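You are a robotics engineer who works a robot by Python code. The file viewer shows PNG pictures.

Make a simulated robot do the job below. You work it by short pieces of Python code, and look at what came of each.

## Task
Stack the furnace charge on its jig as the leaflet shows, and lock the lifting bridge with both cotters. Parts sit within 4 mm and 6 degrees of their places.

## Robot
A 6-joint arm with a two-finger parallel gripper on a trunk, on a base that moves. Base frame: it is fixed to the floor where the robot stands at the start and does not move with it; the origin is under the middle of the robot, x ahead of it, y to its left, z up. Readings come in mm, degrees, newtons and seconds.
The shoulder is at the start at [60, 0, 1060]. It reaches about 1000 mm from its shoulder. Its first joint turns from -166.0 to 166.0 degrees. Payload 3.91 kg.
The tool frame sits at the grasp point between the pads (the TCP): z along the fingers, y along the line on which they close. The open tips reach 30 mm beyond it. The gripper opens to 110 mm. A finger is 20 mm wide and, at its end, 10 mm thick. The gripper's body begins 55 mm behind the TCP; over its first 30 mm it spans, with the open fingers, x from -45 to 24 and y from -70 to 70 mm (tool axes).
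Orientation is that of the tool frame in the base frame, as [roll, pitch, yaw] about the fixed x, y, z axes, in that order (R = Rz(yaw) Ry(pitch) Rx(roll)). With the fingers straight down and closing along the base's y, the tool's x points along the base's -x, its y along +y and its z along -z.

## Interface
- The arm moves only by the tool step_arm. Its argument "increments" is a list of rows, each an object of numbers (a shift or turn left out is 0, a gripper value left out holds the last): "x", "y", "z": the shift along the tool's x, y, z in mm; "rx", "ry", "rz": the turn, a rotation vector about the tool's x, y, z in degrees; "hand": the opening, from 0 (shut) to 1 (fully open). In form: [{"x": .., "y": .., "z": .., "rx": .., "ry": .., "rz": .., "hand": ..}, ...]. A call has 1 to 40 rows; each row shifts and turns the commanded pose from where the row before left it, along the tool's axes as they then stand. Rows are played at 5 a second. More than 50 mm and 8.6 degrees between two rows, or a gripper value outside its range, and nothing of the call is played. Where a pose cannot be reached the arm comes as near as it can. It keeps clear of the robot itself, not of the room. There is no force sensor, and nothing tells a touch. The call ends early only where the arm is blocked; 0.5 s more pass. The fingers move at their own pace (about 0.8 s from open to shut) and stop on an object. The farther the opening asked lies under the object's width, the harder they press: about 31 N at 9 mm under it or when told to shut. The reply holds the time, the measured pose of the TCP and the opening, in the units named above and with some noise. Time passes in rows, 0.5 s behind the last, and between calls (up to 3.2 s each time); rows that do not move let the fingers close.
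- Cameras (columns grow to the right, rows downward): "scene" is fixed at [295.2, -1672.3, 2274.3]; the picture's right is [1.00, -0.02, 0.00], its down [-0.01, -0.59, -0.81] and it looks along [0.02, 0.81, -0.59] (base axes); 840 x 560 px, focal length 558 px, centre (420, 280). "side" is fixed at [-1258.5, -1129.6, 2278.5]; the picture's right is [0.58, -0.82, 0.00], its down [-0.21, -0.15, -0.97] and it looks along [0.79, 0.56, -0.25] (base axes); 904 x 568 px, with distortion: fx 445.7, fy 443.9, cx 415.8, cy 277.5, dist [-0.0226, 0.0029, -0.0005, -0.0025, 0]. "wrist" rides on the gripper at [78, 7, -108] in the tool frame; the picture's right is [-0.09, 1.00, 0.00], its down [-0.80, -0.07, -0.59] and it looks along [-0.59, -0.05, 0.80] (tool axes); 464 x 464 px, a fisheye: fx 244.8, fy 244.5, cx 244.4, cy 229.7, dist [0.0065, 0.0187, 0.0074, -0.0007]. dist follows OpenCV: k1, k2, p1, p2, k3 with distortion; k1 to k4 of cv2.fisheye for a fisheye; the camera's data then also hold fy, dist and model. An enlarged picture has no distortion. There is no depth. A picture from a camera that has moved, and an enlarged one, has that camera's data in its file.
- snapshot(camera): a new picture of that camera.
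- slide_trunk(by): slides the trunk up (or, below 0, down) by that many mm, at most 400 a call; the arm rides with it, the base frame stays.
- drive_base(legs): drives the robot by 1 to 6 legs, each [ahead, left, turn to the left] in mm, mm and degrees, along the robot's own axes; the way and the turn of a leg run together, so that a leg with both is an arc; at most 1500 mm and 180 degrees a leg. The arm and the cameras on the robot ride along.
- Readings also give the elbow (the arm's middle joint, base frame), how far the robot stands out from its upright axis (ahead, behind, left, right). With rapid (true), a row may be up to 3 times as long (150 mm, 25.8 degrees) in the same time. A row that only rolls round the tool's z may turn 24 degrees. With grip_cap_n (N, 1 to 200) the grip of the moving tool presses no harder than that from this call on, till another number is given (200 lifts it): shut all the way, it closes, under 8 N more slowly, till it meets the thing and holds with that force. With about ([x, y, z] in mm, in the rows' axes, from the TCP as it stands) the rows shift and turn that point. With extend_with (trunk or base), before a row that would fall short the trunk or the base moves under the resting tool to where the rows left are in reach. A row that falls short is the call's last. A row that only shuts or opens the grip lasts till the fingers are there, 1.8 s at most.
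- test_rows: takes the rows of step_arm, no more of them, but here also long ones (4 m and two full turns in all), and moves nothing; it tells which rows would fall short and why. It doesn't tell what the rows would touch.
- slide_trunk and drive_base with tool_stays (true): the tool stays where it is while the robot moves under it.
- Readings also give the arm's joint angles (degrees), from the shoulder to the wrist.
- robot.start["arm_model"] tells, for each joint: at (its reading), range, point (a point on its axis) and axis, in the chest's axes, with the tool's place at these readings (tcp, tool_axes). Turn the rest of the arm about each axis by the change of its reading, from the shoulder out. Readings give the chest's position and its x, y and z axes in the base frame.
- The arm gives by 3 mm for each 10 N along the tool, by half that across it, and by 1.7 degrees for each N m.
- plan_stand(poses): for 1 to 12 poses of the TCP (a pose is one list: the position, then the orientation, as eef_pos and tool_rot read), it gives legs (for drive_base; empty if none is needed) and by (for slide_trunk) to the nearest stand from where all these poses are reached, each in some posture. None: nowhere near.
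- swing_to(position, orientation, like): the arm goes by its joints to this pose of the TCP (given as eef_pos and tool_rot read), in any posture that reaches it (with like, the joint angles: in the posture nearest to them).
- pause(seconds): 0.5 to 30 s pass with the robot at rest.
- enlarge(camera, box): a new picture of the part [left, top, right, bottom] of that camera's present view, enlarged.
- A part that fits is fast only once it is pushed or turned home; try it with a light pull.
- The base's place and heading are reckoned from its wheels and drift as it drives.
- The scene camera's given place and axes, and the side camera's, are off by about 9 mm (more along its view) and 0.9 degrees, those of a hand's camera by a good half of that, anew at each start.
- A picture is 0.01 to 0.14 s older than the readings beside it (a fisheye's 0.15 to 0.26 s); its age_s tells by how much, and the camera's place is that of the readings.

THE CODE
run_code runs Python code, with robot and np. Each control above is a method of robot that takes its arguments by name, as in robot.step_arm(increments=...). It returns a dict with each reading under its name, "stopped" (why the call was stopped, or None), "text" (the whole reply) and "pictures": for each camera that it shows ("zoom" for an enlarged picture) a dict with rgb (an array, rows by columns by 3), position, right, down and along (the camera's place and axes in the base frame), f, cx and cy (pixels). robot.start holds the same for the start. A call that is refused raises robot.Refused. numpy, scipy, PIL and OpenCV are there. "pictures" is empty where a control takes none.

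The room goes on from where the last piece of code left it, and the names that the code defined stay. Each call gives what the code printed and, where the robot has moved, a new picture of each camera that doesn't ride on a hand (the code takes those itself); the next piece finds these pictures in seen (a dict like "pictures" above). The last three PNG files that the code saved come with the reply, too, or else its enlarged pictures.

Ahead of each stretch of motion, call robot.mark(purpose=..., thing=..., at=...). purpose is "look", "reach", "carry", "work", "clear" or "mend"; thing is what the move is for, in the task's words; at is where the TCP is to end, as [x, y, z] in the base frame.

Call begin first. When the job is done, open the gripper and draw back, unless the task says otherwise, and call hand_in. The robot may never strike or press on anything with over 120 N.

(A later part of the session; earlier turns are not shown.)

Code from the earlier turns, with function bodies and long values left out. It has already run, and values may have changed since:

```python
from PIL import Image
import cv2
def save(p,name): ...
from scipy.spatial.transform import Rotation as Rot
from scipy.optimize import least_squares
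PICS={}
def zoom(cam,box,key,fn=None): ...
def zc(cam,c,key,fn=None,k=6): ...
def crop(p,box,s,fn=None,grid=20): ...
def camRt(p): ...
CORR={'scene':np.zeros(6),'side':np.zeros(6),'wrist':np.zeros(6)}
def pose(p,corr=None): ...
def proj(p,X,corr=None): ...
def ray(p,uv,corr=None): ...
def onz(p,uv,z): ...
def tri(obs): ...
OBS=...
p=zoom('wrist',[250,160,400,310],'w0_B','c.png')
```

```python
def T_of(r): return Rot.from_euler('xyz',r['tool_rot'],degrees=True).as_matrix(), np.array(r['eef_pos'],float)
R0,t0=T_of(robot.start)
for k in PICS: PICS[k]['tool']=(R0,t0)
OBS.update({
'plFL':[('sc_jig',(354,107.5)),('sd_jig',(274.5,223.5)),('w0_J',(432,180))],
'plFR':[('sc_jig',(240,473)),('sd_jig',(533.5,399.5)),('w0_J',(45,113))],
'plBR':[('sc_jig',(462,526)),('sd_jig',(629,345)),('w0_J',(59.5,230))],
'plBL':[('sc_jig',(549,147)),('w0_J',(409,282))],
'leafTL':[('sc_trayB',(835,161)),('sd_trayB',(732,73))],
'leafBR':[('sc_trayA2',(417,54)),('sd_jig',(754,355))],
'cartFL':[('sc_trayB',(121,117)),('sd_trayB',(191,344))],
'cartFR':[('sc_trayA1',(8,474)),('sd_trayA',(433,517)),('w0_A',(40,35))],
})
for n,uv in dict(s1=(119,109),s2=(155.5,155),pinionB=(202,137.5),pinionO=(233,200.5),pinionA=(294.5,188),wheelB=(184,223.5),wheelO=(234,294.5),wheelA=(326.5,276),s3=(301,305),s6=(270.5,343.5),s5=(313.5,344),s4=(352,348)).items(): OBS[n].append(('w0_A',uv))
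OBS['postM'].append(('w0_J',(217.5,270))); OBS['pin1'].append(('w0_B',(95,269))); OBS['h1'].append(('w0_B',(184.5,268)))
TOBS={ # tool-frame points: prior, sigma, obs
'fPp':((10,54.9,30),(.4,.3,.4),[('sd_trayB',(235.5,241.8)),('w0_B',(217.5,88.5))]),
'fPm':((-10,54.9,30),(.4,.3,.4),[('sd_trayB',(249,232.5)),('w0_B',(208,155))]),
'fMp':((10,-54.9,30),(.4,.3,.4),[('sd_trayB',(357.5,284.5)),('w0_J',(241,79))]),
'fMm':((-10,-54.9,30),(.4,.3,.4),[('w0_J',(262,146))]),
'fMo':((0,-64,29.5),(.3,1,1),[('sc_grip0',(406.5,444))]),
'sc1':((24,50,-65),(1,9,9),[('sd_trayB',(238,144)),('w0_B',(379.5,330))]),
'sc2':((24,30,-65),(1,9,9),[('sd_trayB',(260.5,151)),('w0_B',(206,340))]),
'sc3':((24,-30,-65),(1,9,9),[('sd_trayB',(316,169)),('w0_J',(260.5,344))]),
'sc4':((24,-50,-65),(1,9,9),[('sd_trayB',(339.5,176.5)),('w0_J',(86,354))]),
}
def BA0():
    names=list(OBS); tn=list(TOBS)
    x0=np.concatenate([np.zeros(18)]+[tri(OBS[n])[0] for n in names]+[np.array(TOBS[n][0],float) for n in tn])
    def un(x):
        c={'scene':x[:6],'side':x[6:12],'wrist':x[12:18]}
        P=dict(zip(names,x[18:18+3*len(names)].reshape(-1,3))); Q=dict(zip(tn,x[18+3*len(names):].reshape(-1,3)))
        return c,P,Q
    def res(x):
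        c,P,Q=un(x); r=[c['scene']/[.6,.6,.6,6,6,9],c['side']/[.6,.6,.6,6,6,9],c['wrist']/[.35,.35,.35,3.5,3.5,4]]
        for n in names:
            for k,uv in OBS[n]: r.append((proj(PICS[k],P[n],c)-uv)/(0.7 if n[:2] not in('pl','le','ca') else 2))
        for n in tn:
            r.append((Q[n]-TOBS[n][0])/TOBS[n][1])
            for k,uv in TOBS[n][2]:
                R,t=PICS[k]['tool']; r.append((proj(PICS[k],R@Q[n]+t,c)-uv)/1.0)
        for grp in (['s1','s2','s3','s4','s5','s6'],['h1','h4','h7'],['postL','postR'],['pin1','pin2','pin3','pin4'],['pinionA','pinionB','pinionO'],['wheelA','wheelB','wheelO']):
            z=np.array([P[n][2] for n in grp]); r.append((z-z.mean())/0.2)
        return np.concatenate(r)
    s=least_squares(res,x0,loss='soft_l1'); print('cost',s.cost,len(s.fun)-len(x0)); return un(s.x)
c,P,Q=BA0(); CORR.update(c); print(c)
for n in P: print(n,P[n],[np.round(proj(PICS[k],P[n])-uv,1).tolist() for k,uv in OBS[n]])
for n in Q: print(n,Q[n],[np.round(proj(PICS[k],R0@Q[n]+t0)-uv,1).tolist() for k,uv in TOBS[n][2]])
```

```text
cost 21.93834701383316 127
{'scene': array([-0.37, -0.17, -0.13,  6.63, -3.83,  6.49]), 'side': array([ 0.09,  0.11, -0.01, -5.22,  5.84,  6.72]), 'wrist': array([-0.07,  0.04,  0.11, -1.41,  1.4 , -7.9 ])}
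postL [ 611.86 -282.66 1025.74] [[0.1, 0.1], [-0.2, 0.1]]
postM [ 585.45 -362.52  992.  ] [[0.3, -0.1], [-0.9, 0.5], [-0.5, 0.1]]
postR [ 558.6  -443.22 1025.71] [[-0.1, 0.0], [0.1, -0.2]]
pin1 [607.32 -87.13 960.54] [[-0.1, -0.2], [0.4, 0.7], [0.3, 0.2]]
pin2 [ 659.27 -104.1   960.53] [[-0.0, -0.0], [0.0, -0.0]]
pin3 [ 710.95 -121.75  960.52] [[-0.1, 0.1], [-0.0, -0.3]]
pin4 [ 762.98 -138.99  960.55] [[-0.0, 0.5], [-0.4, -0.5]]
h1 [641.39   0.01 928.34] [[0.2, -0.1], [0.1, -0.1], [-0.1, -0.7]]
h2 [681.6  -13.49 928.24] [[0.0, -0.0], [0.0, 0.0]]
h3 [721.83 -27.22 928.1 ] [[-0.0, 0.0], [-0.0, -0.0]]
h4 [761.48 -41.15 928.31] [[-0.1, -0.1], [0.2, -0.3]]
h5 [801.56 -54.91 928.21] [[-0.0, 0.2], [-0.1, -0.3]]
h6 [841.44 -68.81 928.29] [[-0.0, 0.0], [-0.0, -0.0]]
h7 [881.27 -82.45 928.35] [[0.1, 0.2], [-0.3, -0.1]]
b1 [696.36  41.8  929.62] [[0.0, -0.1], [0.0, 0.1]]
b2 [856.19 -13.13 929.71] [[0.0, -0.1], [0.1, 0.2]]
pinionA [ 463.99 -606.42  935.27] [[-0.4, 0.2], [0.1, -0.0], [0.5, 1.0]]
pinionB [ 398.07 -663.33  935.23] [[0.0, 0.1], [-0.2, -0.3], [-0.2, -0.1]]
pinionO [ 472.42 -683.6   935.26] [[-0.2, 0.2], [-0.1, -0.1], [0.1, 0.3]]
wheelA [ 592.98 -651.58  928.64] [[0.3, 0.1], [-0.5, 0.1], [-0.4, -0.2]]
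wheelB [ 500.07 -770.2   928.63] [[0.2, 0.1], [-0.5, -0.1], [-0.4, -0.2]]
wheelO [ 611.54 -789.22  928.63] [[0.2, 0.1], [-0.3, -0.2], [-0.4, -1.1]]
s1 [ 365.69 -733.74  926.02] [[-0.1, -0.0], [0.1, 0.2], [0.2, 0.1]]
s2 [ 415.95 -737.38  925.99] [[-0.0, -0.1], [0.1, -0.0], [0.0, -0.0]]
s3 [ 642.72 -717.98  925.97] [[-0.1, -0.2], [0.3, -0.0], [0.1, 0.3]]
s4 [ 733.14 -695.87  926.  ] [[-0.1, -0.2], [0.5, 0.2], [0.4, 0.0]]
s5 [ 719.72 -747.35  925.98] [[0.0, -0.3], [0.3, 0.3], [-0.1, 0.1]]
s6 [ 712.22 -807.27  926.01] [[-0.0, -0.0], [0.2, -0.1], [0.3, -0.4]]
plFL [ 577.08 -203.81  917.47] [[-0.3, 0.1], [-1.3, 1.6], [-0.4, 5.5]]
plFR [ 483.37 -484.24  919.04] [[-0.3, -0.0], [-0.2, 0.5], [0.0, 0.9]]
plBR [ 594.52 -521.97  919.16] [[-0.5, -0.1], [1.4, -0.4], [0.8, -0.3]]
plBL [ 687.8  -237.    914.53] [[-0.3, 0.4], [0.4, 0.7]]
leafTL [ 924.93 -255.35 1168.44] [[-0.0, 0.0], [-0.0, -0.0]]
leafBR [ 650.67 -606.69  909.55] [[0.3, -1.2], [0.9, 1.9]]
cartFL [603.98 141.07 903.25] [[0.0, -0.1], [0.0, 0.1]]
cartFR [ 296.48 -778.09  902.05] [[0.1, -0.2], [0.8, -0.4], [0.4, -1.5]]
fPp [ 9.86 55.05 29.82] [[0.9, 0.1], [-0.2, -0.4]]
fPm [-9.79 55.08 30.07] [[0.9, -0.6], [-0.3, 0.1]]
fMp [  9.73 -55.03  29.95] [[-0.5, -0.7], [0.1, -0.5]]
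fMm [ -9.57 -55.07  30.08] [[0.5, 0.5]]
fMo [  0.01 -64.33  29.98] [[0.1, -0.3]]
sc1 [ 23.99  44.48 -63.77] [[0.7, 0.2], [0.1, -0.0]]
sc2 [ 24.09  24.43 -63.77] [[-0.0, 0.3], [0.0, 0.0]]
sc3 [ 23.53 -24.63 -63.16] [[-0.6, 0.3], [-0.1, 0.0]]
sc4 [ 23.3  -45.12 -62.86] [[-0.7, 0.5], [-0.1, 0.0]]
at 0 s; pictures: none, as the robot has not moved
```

```python
ub=P['postL']-P['postR']; ub[2]=0; print(np.linalg.norm(ub)); ub/=np.linalg.norm(ub); ua=np.array([ub[1],-ub[0],0]); JO=(P['postL']+P['postR'])/2; JO[2]=0
print('jig angle',np.degrees(np.arctan2(ua[1],ua[0])))
def ab(X): X=np.asarray(X); return np.array([(X-JO)@ua,(X-JO)@ub,X[2]])
def frm(a,b,z): return JO+a*ua+b*ub+np.array([0,0,z])
for n in P: print(n,ab(P[n]))
def circ(c,r,n=48,R=np.eye(3)):
    t=np.linspace(0,2*np.pi,n+1); return np.asarray(c)+ (np.stack([r*np.cos(t),r*np.sin(t),0*t],1))@R.T
def over(p,curves,box,s,fn=None,cols=None,grid=20):
    c=crop(p,box,s,None,grid)
    for i,cu in enumerate(curves):
        uv=(proj(p,np.array(cu))-np.array(box[:2])+0.5)*s-0.5
        cv2.polylines(c,[np.round(uv*16).astype(np.int32)],False,(cols[i] if cols else (255,0,0)),1,cv2.LINE_AA,4)
    if fn: Image.fromarray(c).save(fn)
    return c
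Z=np.array([0,0,1.])
cs=[]
for n in ['s1','s2']: cs+=[circ(P[n],15),circ(P[n],8),circ(P[n]-16*Z,15)]
for n in ['pinionB','pinionO']: cs+=[circ(P[n],21),circ(P[n],8),circ(P[n]-25*Z,21)]
for n in ['wheelB']: cs+=[circ(P[n],30),circ(P[n],8),circ(P[n]-18*Z,30)]
over(PICS['sc_trayA1'],cs,(110,170,530,500),2.5,'a.png')
cs=[]
for n in ['postL','postM','postR']:
    q=P[n].copy(); cs+=[circ(q,3),circ(q-7*Z,7)]; q[2]=918; cs+=[circ(q,7)]
a=over(PICS['sc_jig'],cs,(340,40,480,430),3)
b=over(PICS['sd_jig'],cs,(350,110,560,344),5)
Image.fromarray(np.hstack([a,b])).save('b.png')
```

```text
169.16464031516546
jig angle -18.353776239713934
postL [   0.     84.58 1025.74]
postM [  0.08   0.46 992.  ]
postR [   0.    -84.58 1025.71]
pin1 [-65.88 268.73 960.54]
pin2 [-11.23 268.98 960.53]
pin3 [ 43.38 268.5  960.52]
pin4 [ 98.19 268.53 960.55]
h1 [-60.98 362.17 928.34]
h2 [-18.56 362.02 928.24]
h3 [ 23.94 361.65 928.1 ]
h4 [ 65.95 360.91 928.31]
h5 [108.34 360.48 928.21]
h6 [150.56 359.84 928.29]
h7 [192.66 359.44 928.35]
b1 [-21.96 419.14 929.62]
b2 [147.02 417.33 929.71]
pinionA [ -38.4  -269.27  935.27]
pinionB [ -83.05 -344.04  935.23]
pinionO [  -6.1  -339.88  935.26]
wheelA [  98.25 -271.52  928.64]
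wheelB [  47.42 -413.36  928.63]
wheelO [ 159.2  -396.32  928.63]
s1 [ -91.62 -421.07  926.02]
s2 [ -42.76 -408.7   925.99]
s3 [ 166.37 -318.88  925.97]
s4 [ 245.22 -269.42  926.  ]
s5 [ 248.7  -322.51  925.98]
s6 [ 260.45 -381.75  926.01]
plFL [-57.84 148.46 917.47]
plFR [ -58.48 -147.21  919.04]
plBR [  58.89 -148.02  919.16]
plBL [ 57.7  151.82 914.53]
leafTL [ 288.55  209.08 1168.44]
leafBR [ 138.86 -210.75  909.55]
cartFL [-140.91  484.27  903.25]
cartFR [-143.34 -484.96  902.05]
at 0 s; pictures: a.png, b.png
```

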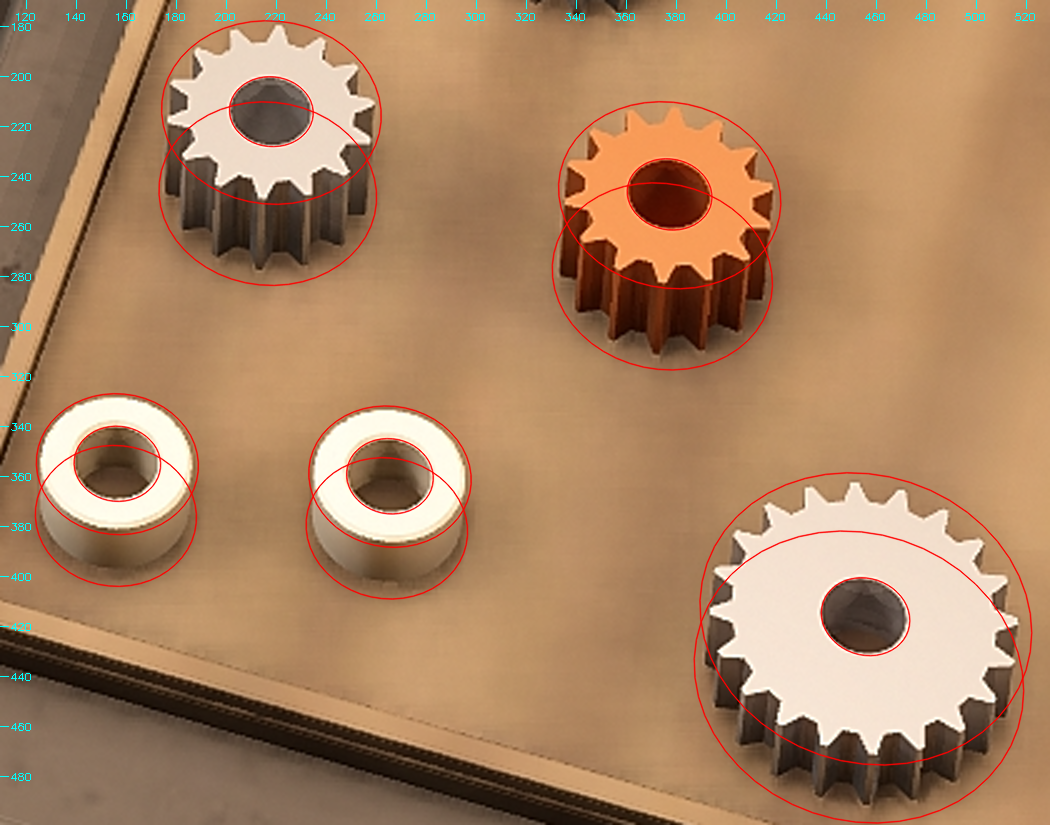

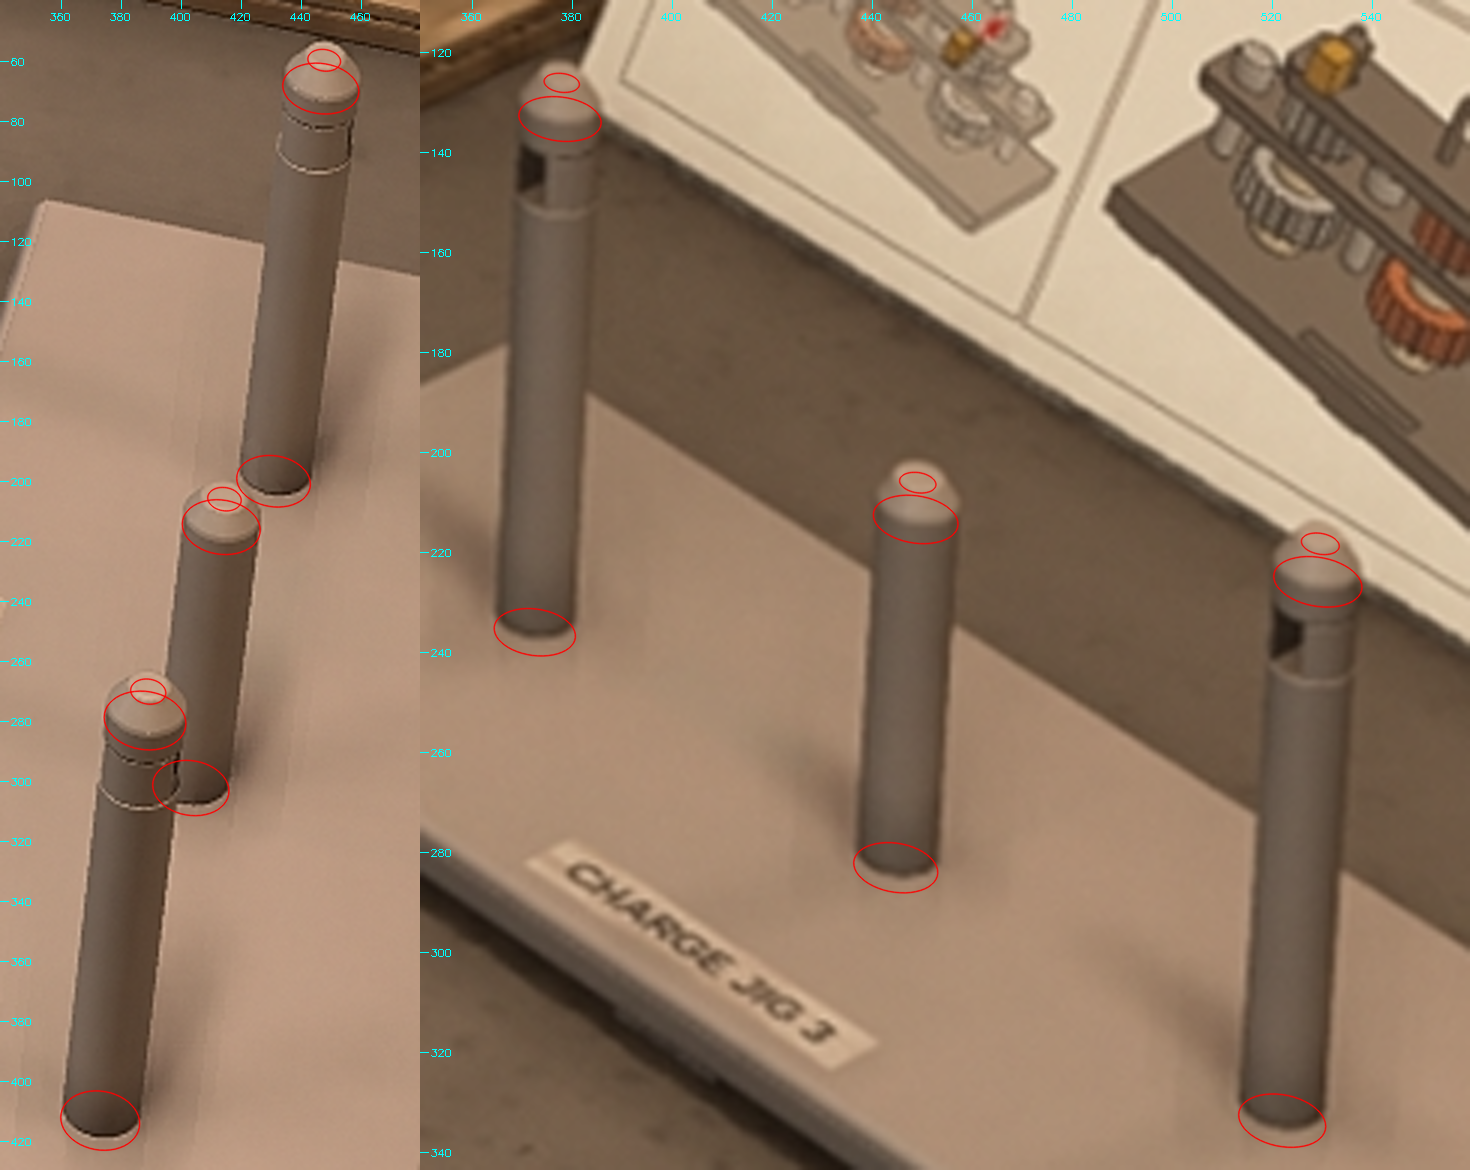

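```python
for i in range(4):
    r=robot.snapshot(camera='wrist'); p=r['pictures']['wrist']; print(p['position'].tolist(),p['along'].tolist(),p['right'].tolist(),[k for k in r if k not in('pictures',)])
def F(a,b,z): return frm(a,b,z)
for nm,k,uv,z in [('c1 top','sd_trayB',(573,327),929),('c1 top','sc_trayB',(509,384),929),('c1 tip','sd_trayB',(600,321),919),('c2 top','sd_trayB',(611,259),929)]:
    print(nm,ab(onz(PICS[k],uv,z)))
print(ab(tri([('sd_trayB',(573,327)),('sc_trayB',(509.5,384.5))])[0]))
def boxc(c,ax,hl,hw,z):
    ay=np.array([-ax[1],ax[0],0]); c=np.array([c[0],c[1],z]); return [c+sx*hl*ax+sy*hw*ay for sx,sy in[(1,1),(1,-1),(-1,-1),(-1,1),(1,1)]]
axb=P['h7']-P['h1']; axb[2]=0; axb/=np.linalg.norm(axb)
cs=[boxc(P['h4'],axb,145,18,928.3),boxc(P['h4'],axb,145,18,920.3),boxc((P['b1']+P['b2'])/2,axb,106,20,929.7),boxc((P['b1']+P['b2'])/2,axb,106,20,919.7)]
for n in ['pin1','pin2','pin3','pin4']: cs+=[circ(P[n],10),circ(P[n]-10*Z,10),circ(P[n]-24*Z,7)]
for n in ['h1','h4','h7','b1','b2']: cs+=[circ(P[n],7.75)]
over(PICS['sc_trayB'],cs,(130,130,670,420),2.8,'a.png')
over(PICS['sd_trayB'],cs,(290,230,580,430),5,'b.png')
```

```text
[245.3, -148.9, 1358.4] [0.5919, -0.052, -0.8043] [0.0869, 0.9962, -0.0005] ['stopped', 'text', 'taken']
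[245.3, -148.9, 1358.4] [0.5919, -0.052, -0.8043] [0.0869, 0.9962, -0.0005] ['stopped', 'text', 'taken']
[245.3, -148.9, 1358.4] [0.5919, -0.052, -0.8043] [0.0869, 0.9962, -0.0005] ['stopped', 'text', 'taken']
[245.3, -148.9, 1358.4] [0.5919, -0.052, -0.8043] [0.0869, 0.9962, -0.0005] ['stopped', 'text', 'taken']
c1 top [142.12 258.91 929.  ]
c1 top [142.18 257.48 929.  ]
c1 tip [182.93 262.76 919.  ]
c2 top [263.05 326.12 929.  ]
[142.52 258.91 928.23]
at 0 s; pictures: a.png, b.png
```

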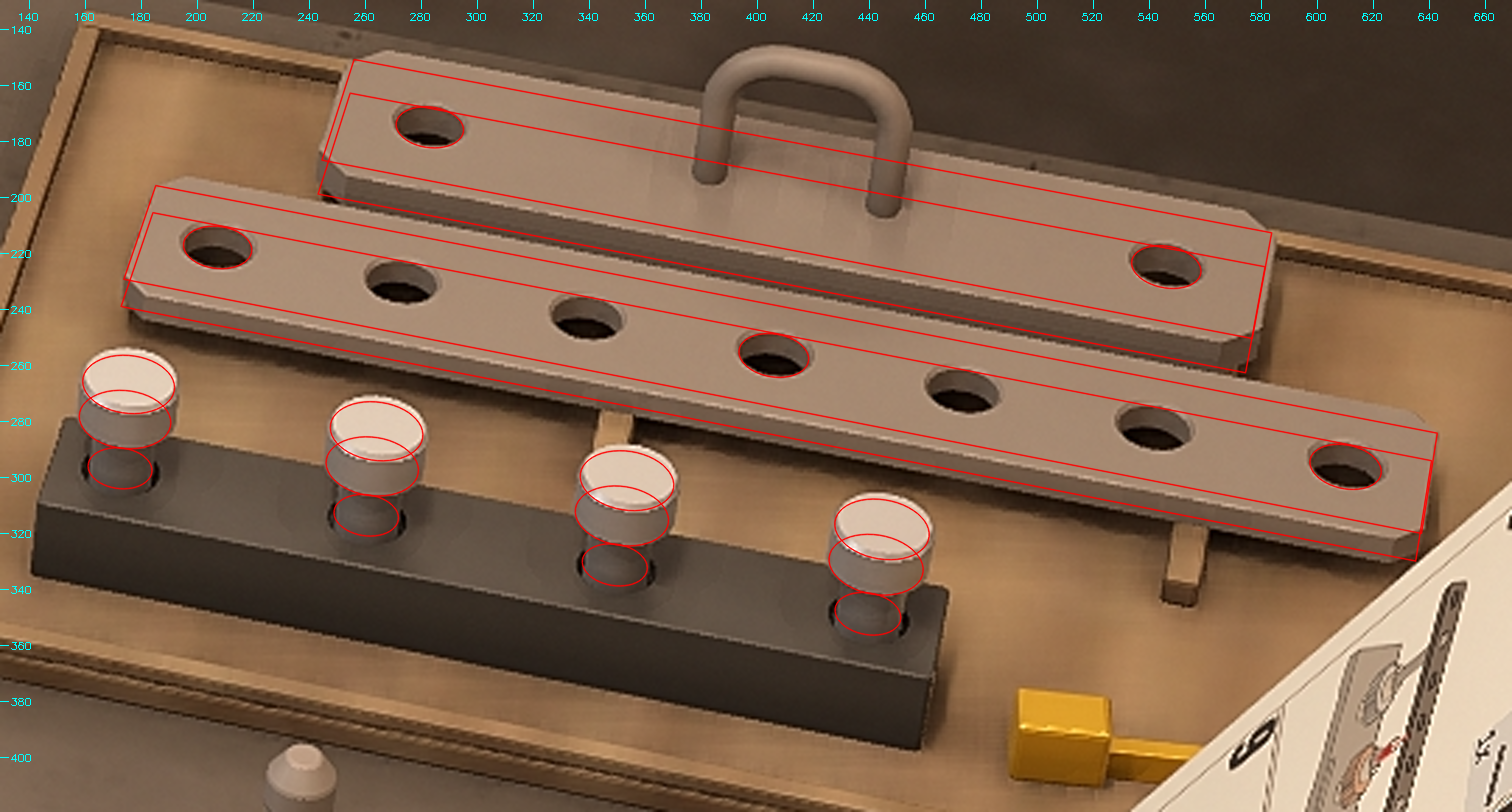

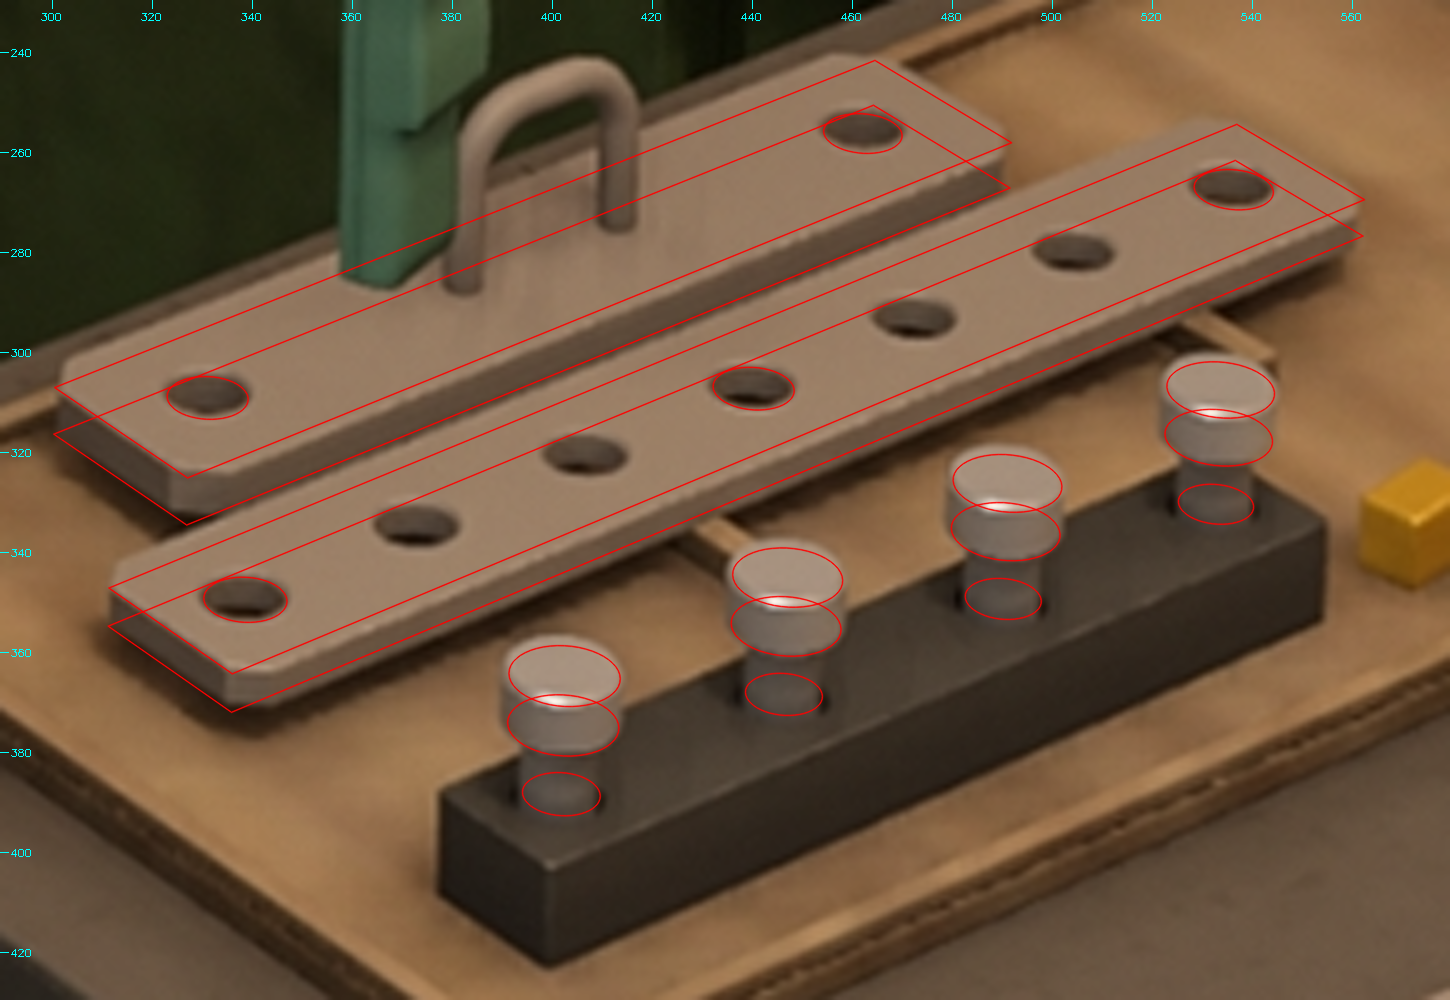

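```python
from scipy.spatial.transform import Slerp
AM=robot.start['arm_model']; IDX=[0,1,3,4,5,6]
def fk(q,chest):
    Rc,tc=chest; R=np.eye(3); t=np.zeros(3); pts=[]
    for j,i in enumerate(IDX):
        ax=np.array(AM['axis'][i]); ax=ax/np.linalg.norm(ax); p=np.array(AM['point'][i])
        pts.append(Rc@(R@p+t)+tc)
        Rj=Rot.from_rotvec(ax*np.radians(q[j]-AM['at'][i])).as_matrix()
        t=t+R@(p-Rj@p); R=R@Rj
    return Rc@R@np.array(AM['tool_axes']).T, Rc@(R@np.array(AM['tcp'])+t)+tc, np.array(pts)
QR=np.array([AM['range'][i] for i in IDX])
def ik(R,t,q0,chest):
    def f(q):
        Rr,tt,_=fk(q,chest); return np.concatenate([tt-t,200*Rot.from_matrix(Rr@R.T).as_rotvec()])
    s=least_squares(f,np.clip(q0,QR[:,0]+.1,QR[:,1]-.1),bounds=(QR[:,0],QR[:,1])); return s.x,np.linalg.norm(s.fun)
def jang(): return np.degrees(np.arctan2(ua[1],ua[0]))
def ori(yaw=0,tilt=0,side=0):
    # yaw: about vertical, from 'camera toward the robot, closing along the jig'; tilt>0: wrist leans away from the camera side; side>0: wrist leans to tool +y
    return Rot.from_euler('z',jang()+yaw,degrees=True).as_matrix()@np.diag([-1.,1,-1])@Rot.from_euler('y',tilt,degrees=True).as_matrix()@Rot.from_euler('x',side,degrees=True).as_matrix()
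print(ori(0,25)[:,2]@ua, ori(0,0,10)[:,2]@ub)
def boxpts(lo,hi,d=5):
    g=[np.linspace(l,h,max(2,int(np.ceil((h-l)/d))+1)) for l,h in zip(lo,hi)]
    G=np.stack(np.meshgrid(*g,indexing='ij'),-1).reshape(-1,3); m=np.zeros(len(G),bool)
    for i in range(3): m|=np.isclose(G[:,i],lo[i])|np.isclose(G[:,i],hi[i])
    return G[m]
BODY=np.vstack([boxpts((-24,-59,-120),(24,59,-55)),boxpts((-45,-40,-125),(-24,40,-68)),boxpts((-36,-36,-150),(36,36,-120)),boxpts((-48,-55,-255),(48,55,-150),8),boxpts((24,-3,-130),(75,17,-112)),boxpts((70,-10,-142),(107,25,-102))])
def fingers(w):
    L=[]
    for s in(1,-1):
        for lo,hi in [((-10,w/2,3),(10,w/2+10,30)),((-10,w/2,-42),(10,w/2+15,3)),((-12,w/2,-58),(12,w/2+17,-42))]:
            g=boxpts(lo,hi,2.5); g[:,1]*=s; L.append(g)
    return np.vstack(L)
def leafd(X):
    Y=np.stack([(X-JO)@ua,(X-JO)@ub,X[:,2]],1)
    p0=np.array([136,904.]); d=np.array([152.5,264.5]); Ln=np.linalg.norm(d); d/=Ln
    q=Y[:,[0,2]]-p0; s=q@d; n=q@np.array([-d[1],d[0]])
    return np.sqrt(np.maximum(0,np.maximum(-s,s-Ln))**2+np.maximum(0,n)**2+np.maximum(0,np.abs(Y[:,1])-211)**2+ (np.maximum(0,Y[:,0]-320)*(n<0))**2)
def cyld(X,c,r,ztop):
    return np.hypot(np.maximum(0,np.hypot(X[:,0]-c[0],X[:,1]-c[1])-r),np.maximum(0,X[:,2]-ztop))
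def clear(R,t,w,skip=()):
    B=BODY@R.T+t; Fg=fingers(w)@R.T+t; A=np.vstack([B,Fg]); o={'leaf':leafd(A).min()}
    for n in ['postL','postM','postR']: o[n]=cyld(A,P[n],7,P[n][2]).min()
    for n,r_ in RAD.items():
        if n not in skip: o[n]=cyld(A,P[n],r_,P[n][2]).min()
    o['floor']=A[:,2].min()-913
    return {k:round(float(v),1) for k,v in o.items() if v<25}
RAD={**{f's{i}':14 for i in range(1,7)},**{'wheel'+k:28 for k in 'ABO'},**{'pinion'+k:20 for k in 'ABO'},**{f'pin{i}':10.5 for i in range(1,5)}}
STAND=frm(-478,0,0); CH=(Rot.from_euler('z',jang(),degrees=True).as_matrix(),STAND+[0,0,1060])
q00=np.array([0,30,70,0,80,0.])
def chk(nm,tip,R,w,skip=()):
    t=tip-30*R[:,2]; q,e=ik(R,t,q00,CH); print(nm,'q',np.round(q),'err',round(e,1),clear(R,t,w,skip))
for n,o in [('s1',ori(-40,25)),('s2',ori(-40,25)),('s3',ori(0)),('s4',ori(0,0,-12)),('s4',ori(60,-10,-5)),('s4',ori(90,-10)),('s4',ori(45,-12)),('s5',ori(0,-10)),('s6',ori(0,-10))]: chk(n,np.r_[P[n][:2],918],o,42,[n])
for n in ['wheelA','wheelB','wheelO']: chk(n,np.r_[P[n][:2],921],ori(0),70,[n])
chk('c1',frm(142.5,259,916),ori(0),30); chk('c1',frm(142.5,259,918),ori(0,-12),30); chk('c2',frm(263,326,916),ori(-90),30); chk('c2',frm(263,326,918),ori(-90,-12),30)
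for n in ['postL','postR']: chk(n,np.r_[P[n][:2],927],ori(0,25),40)
chk('postM',np.r_[P['postM'][:2],926],ori(0,0),40)
```

```text
-0.42261826174069944 -0.17364817766693033
s1 q [44. 56. 61. -2. 87. -4.] err 0.0 {'s2': 3.5, 'floor': 0.8}
s2 q [41. 59. 55. -0. 91. -1.] err 0.0 {'s1': 8.7, 'floor': 0.8}
s3 q [ 23.  59.  51.   0.  70. -23.] err 0.0 {'wheelO': 18.4, 'floor': 5.0}
s4 q [ 21.  69.  28.  11.  87. -22.] err 0.0 {'leaf': 18.4, 's5': 5.7, 'floor': -1.4}
s4 q [ 20.  69.  30.  11.  85. -82.] err 0.0 {'leaf': 19.6, 's5': 18.4, 'floor': 0.6}
s4 q [  20.   69.   30.    9.   85. -111.] err 0.0 {'floor': 3.3}
s4 q [ 21.  63.  41.  12.  71. -69.] err 0.0 {'leaf': 12.6, 's5': 10.6, 'floor': 2.9}
s5 q [ 22.  64.  40.   4.  66. -23.] err 0.0 {'s4': 8.1, 's6': 14.3, 'floor': 3.3}
s6 q [ 26.  71.  26.   5.  74. -27.] err 0.0 {'s5': 14.2, 'floor': 3.3}
wheelA q [ 21.  49.  71.   0.  60. -21.] err 0.0 {'floor': 8.0}
wheelB q [ 36.  53.  62.   0.  64. -36.] err 0.0 {'floor': 8.0}
wheelO q [ 29.  63.  42.   0.  75. -29.] err 0.0 {'s3': 18.4, 'floor': 8.0}
c1 q [-31.  53.  63.   0.  63.  31.] err 0.0 {'leaf': 13.1, 'pin4': 24.2, 'floor': 3.0}
c1 q [-33.  49.  75.  -9.  47.  39.] err 0.0 {'leaf': 21.6, 'pin4': 14.8, 'floor': 2.9}
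c2 q [-31.  73.  22.   0.  85. 121.] err 0.0 {'floor': 3.0}
c2 q [-34.  80.  10. -10.  97. 123.] err 0.0 {'floor': 2.9}
postL q [-16.  45.  82.   7.  77.  13.] err 0.0 {'postL': 7.2, 'floor': 9.8}
postR q [ 2. 45. 83. -1. 77. -2.] err 0.0 {'postR': 7.2, 'floor': 9.8}
postM q [ -9.  33. 102.   0.  46.   9.] err 0.0 {'postL': 18.1, 'postM': 13.0, 'postR': 19.0, 'floor': 13.0}
at 0 s; pictures: none, as the robot has not moved
```

```python
pa=zc('scene',(385,215),'sc_arm',k=5); pb=zc('side',(405,365),'sd_arm',k=6)
ch0=(np.eye(3),np.array([-0.4,-0.6,1060.3]))
q=np.array([AM['at'][i] for i in IDX]); Rr,tt,pts=fk(q,ch0); print(pts)
ax6=np.array(AM['axis'][5]); w6=pts[4]; w5=w6+64.8*ax6
cs=[[pts[2],pts[3],w5,w6,tt],[w6-50*ax6,w6+120*ax6]]
over(pa,cs,(0,0,840,560),1.3,'a.png',grid=0); over(pb,cs,(0,0,904,571),1.3,'b.png',grid=0)
```

```text
[[  59.7   -0.4  880.4]
 [  59.7   -0.3 1060.4]
 [  -1.2   19.3 1488.6]
 [ 110.7  -16.6 1444.3]
 [ 323.6 -153.4 1456.4]
 [ 323.6 -153.4 1386.4]]
at 0 s; pictures: a.png, b.png
```

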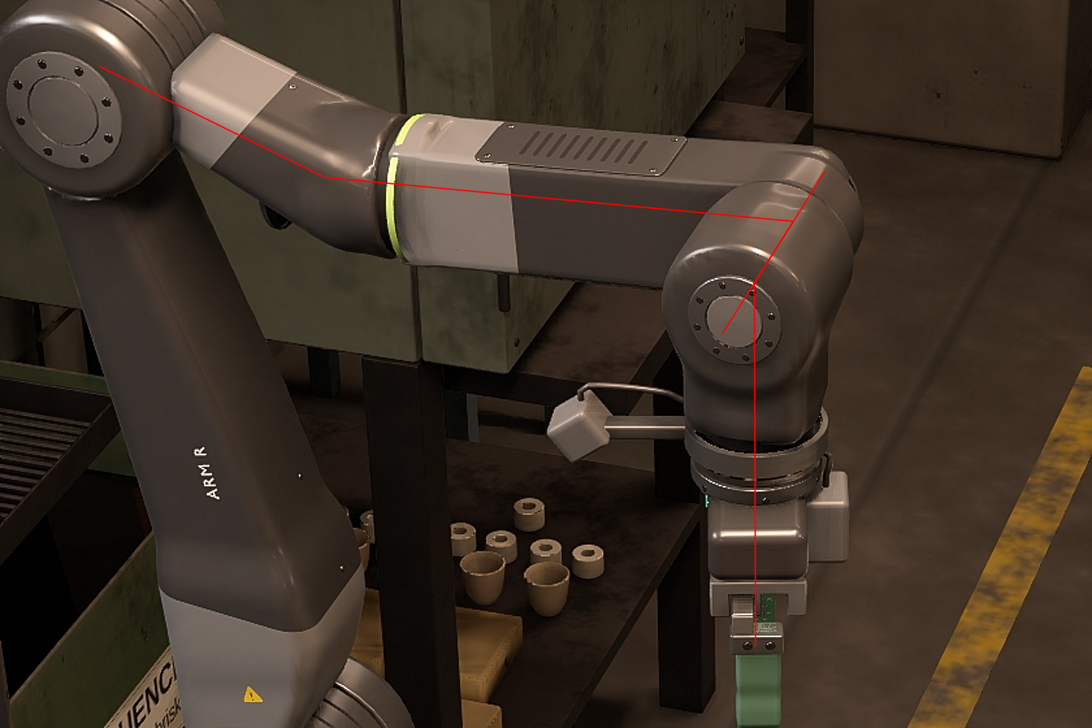

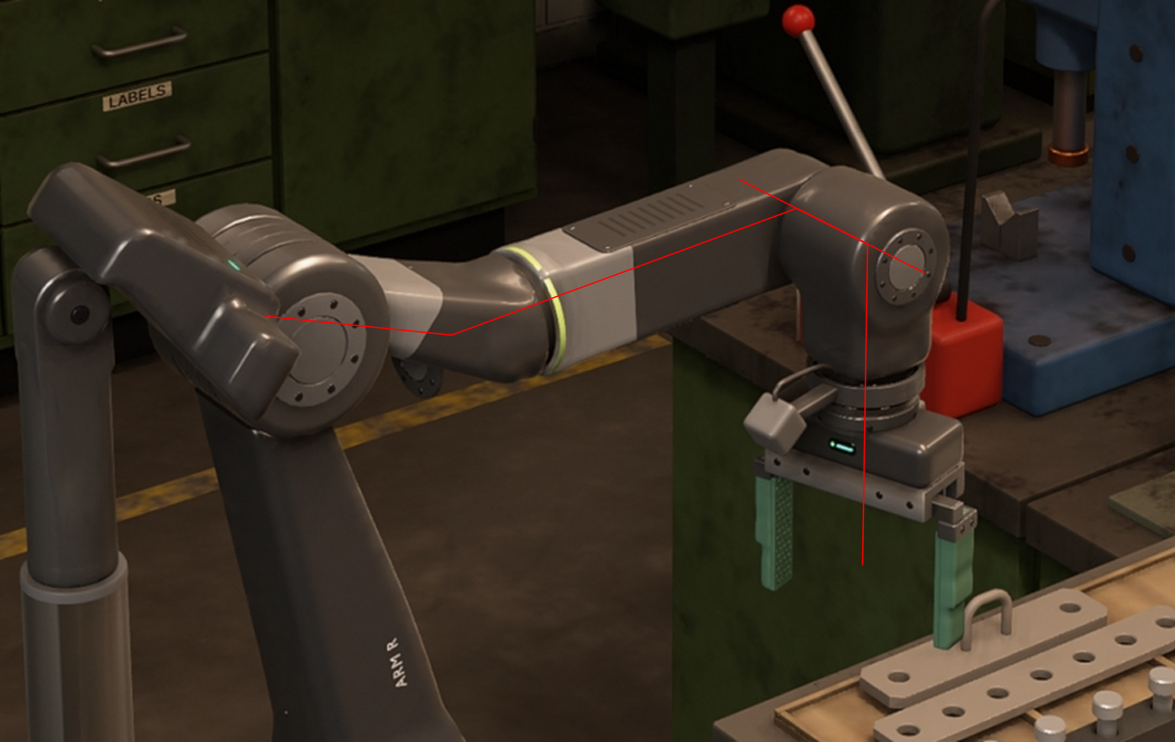

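```python
x0,y0,h0=robot.start['robot x, y, heading']
th=np.radians(jang()-h0); d=Rot.from_euler('z',-h0,degrees=True).apply(STAND-[x0,y0,0])[:2]
V=np.array([[np.sin(th),-(1-np.cos(th))],[1-np.cos(th),np.sin(th)]])/th
u=np.linalg.solve(V,d); print(STAND,u,np.degrees(th))
end=CH[0]@np.array([323,-153,0])+STAND+[0,0,1251]
robot.mark(purpose='reach',thing='spacer',at=end.round().tolist())
r=robot.drive_base(legs=[[float(u[0]),float(u[1]),float(np.degrees(th))]]); print(r['text']); LAST=r
```

```text
[ 131.55 -212.42    0.  ] [ 162.66 -190.35] -18.453776239713935
clock: 2.1
eef_pos: [385.0, -461.8, 1249.5]
tool_rot: [180.0, 0.0, 161.1]
grip_width: 109.8
joint angles: [17.8, -1.9, 0.0, 89.0, 0.0, 92.8, -17.8]
elbow: [133.8, -193.0, 1485.5]
trunk travel left (down, up): [-475.0, 65.0]
robot x, y, heading: [127.8, -215.0, -18.9]
stands out: [384.0, 280.0, 280.0, 280.0]
chest position: [129.1, -213.0, 1060.6]
chest axes: [[0.946, -0.3241, 0.0], [0.3241, 0.946, 0.0004], [-0.0001, -0.0003, 1.0]]
at 2 s; pictures: scene, side
```

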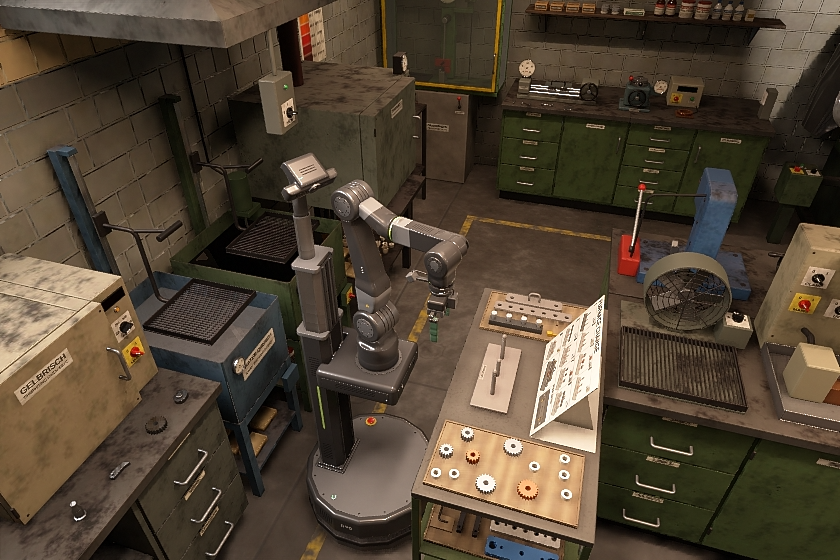

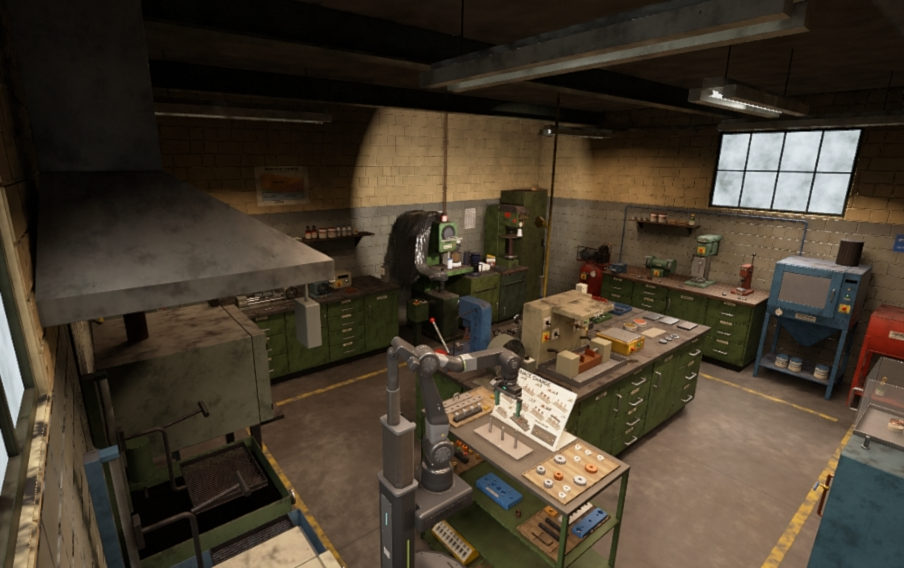

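```python
def wsnap(key,fn=None):
    r=robot.snapshot(camera='wrist'); p=r['pictures']['wrist']; p['cam']='wrist'; p['tool']=T_of(LAST); p['clock']=LAST['clock']; PICS[key]=p
    global WP; WP=p
    if fn: save(p,fn)
    return p
def wz(X,half,key,fn=None):
    uv=proj(WP,np.asarray(X,float)) if len(X)==3 else X
    p=zoom('wrist',[max(0,uv[0]-half),max(0,uv[1]-half),min(464,uv[0]+half),min(464,uv[1]+half)],key,fn); p['tool']=T_of(LAST); p['clock']=LAST['clock']; return p
SC=dict(robot.start['pictures']['scene'],cam='scene'); SD=dict(robot.start['pictures']['side'],cam='side')
def side_uv(X):
    R,t=pose(SD); Y=(np.asarray(X)-t)@R; x,y=Y[0]/Y[2],Y[1]/Y[2]; k1,k2,p1,p2,k3=SD['dist']; r2=x*x+y*y; f=1+k1*r2+k2*r2*r2
    return np.array([SD['f']*(x*f+2*p1*x*y+p2*(r2+2*x*x))+SD['cx'],SD['fy']*(y*f+p1*(r2+2*y*y)+2*p2*x*y)+SD['cy']])
def fz(cam,X,key,fn=None):
    p=zc(cam,proj(SC,np.asarray(X,float)) if cam=='scene' else side_uv(X),key,fn); p['tool']=T_of(LAST); p['clock']=LAST['clock']; return p
def mosaic(ims,fn,cols=3):
    ims=[i['rgb'] if isinstance(i,dict) else i for i in ims]; rows=[]
    for i in range(0,len(ims),cols):
        g=ims[i:i+cols]; h=max(x.shape[0] for x in g); rows.append(np.hstack([np.pad(x,((0,h-x.shape[0]),(0,4),(0,0))) for x in g]))
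    w=max(x.shape[1] for x in rows); Image.fromarray(np.vstack([np.pad(x,((0,4),(0,w-x.shape[1]),(0,0))) for x in rows])).save(fn)
w=wsnap('w1')
a=wz(P['pinionO'],45,'w1_A'); b=wz(P['postM'],50,'w1_J'); c_=wz(P['pin1'],40,'w1_B'); d_=wz(P['wheelO'],40,'w1_C')
mosaic([w,a,b,c_,d_],'a.png')
Rt,tt=T_of(LAST)
a=fz('scene',tt,'sc_g1'); b=fz('side',tt,'sd_g1'); mosaic([a,b],'b.png')
```

```text
at 2 s; pictures: a.png, b.png
```

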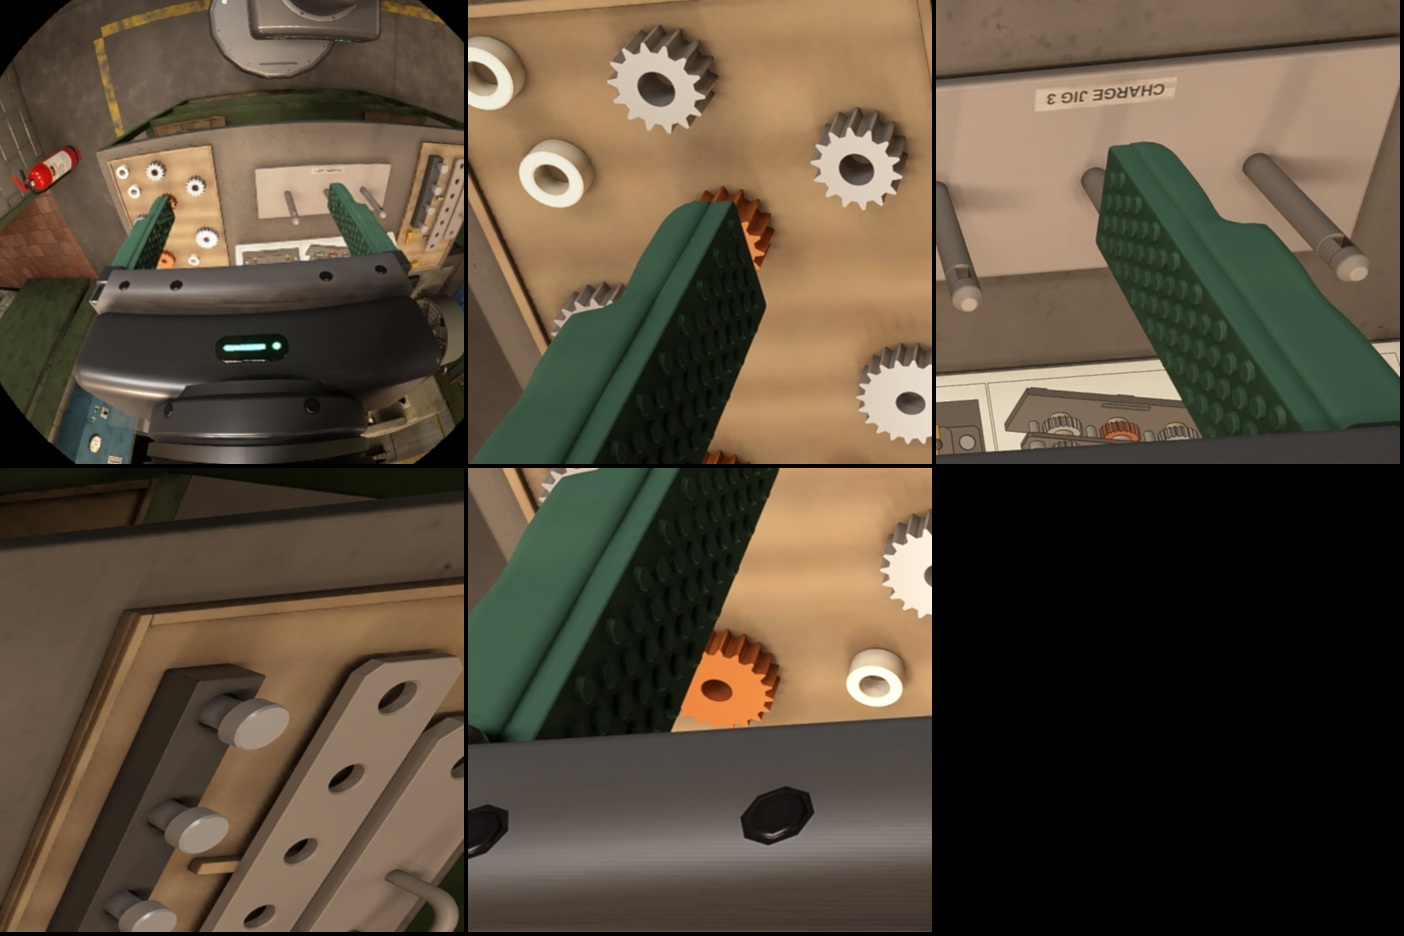

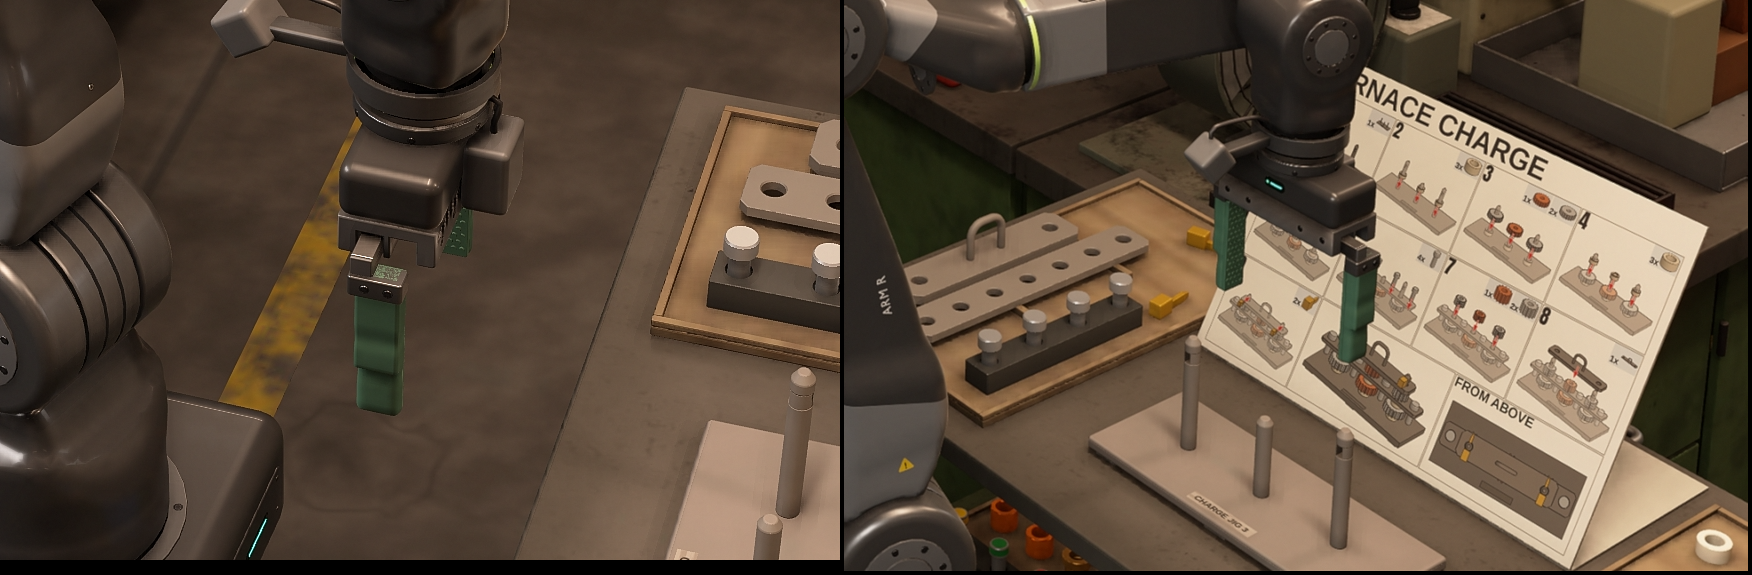

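```python
for k in ['w0_A','w1']:
    p=PICS[k]; R,t=p['tool']; Rc,tc=camRt(p); print(k,tc,R.T@(tc-t)); print(np.round(R.T@Rc,4).tolist())
print(np.round(PICS['w1']['along'],4).tolist(),np.round(PICS['w1']['right'],4).tolist(),np.round(PICS['w1']['down'],4).tolist())
r=robot.test_rows(increments=[{'z':10}]); print(r['text'])
```

```text
w0_A [ 245.3 -148.9 1358.4] [  78.8     4.44 -107.64]
[[-0.0886, -0.8023, -0.5904], [0.996, -0.071, -0.053], [0.0007, -0.5928, 0.8053]]
w1 [ 312.4 -431.2 1358.6] [  78.6     5.43 -109.1 ]
[[-0.0887, -0.8017, -0.5911], [0.996, -0.0707, -0.0534], [0.001, -0.5935, 0.8049]]
[0.5419, -0.242, -0.8049] [0.4066, 0.9136, -0.001] [0.7356, -0.3266, 0.5935]
every row is in reach
at 2 s; pictures: scene, side
```

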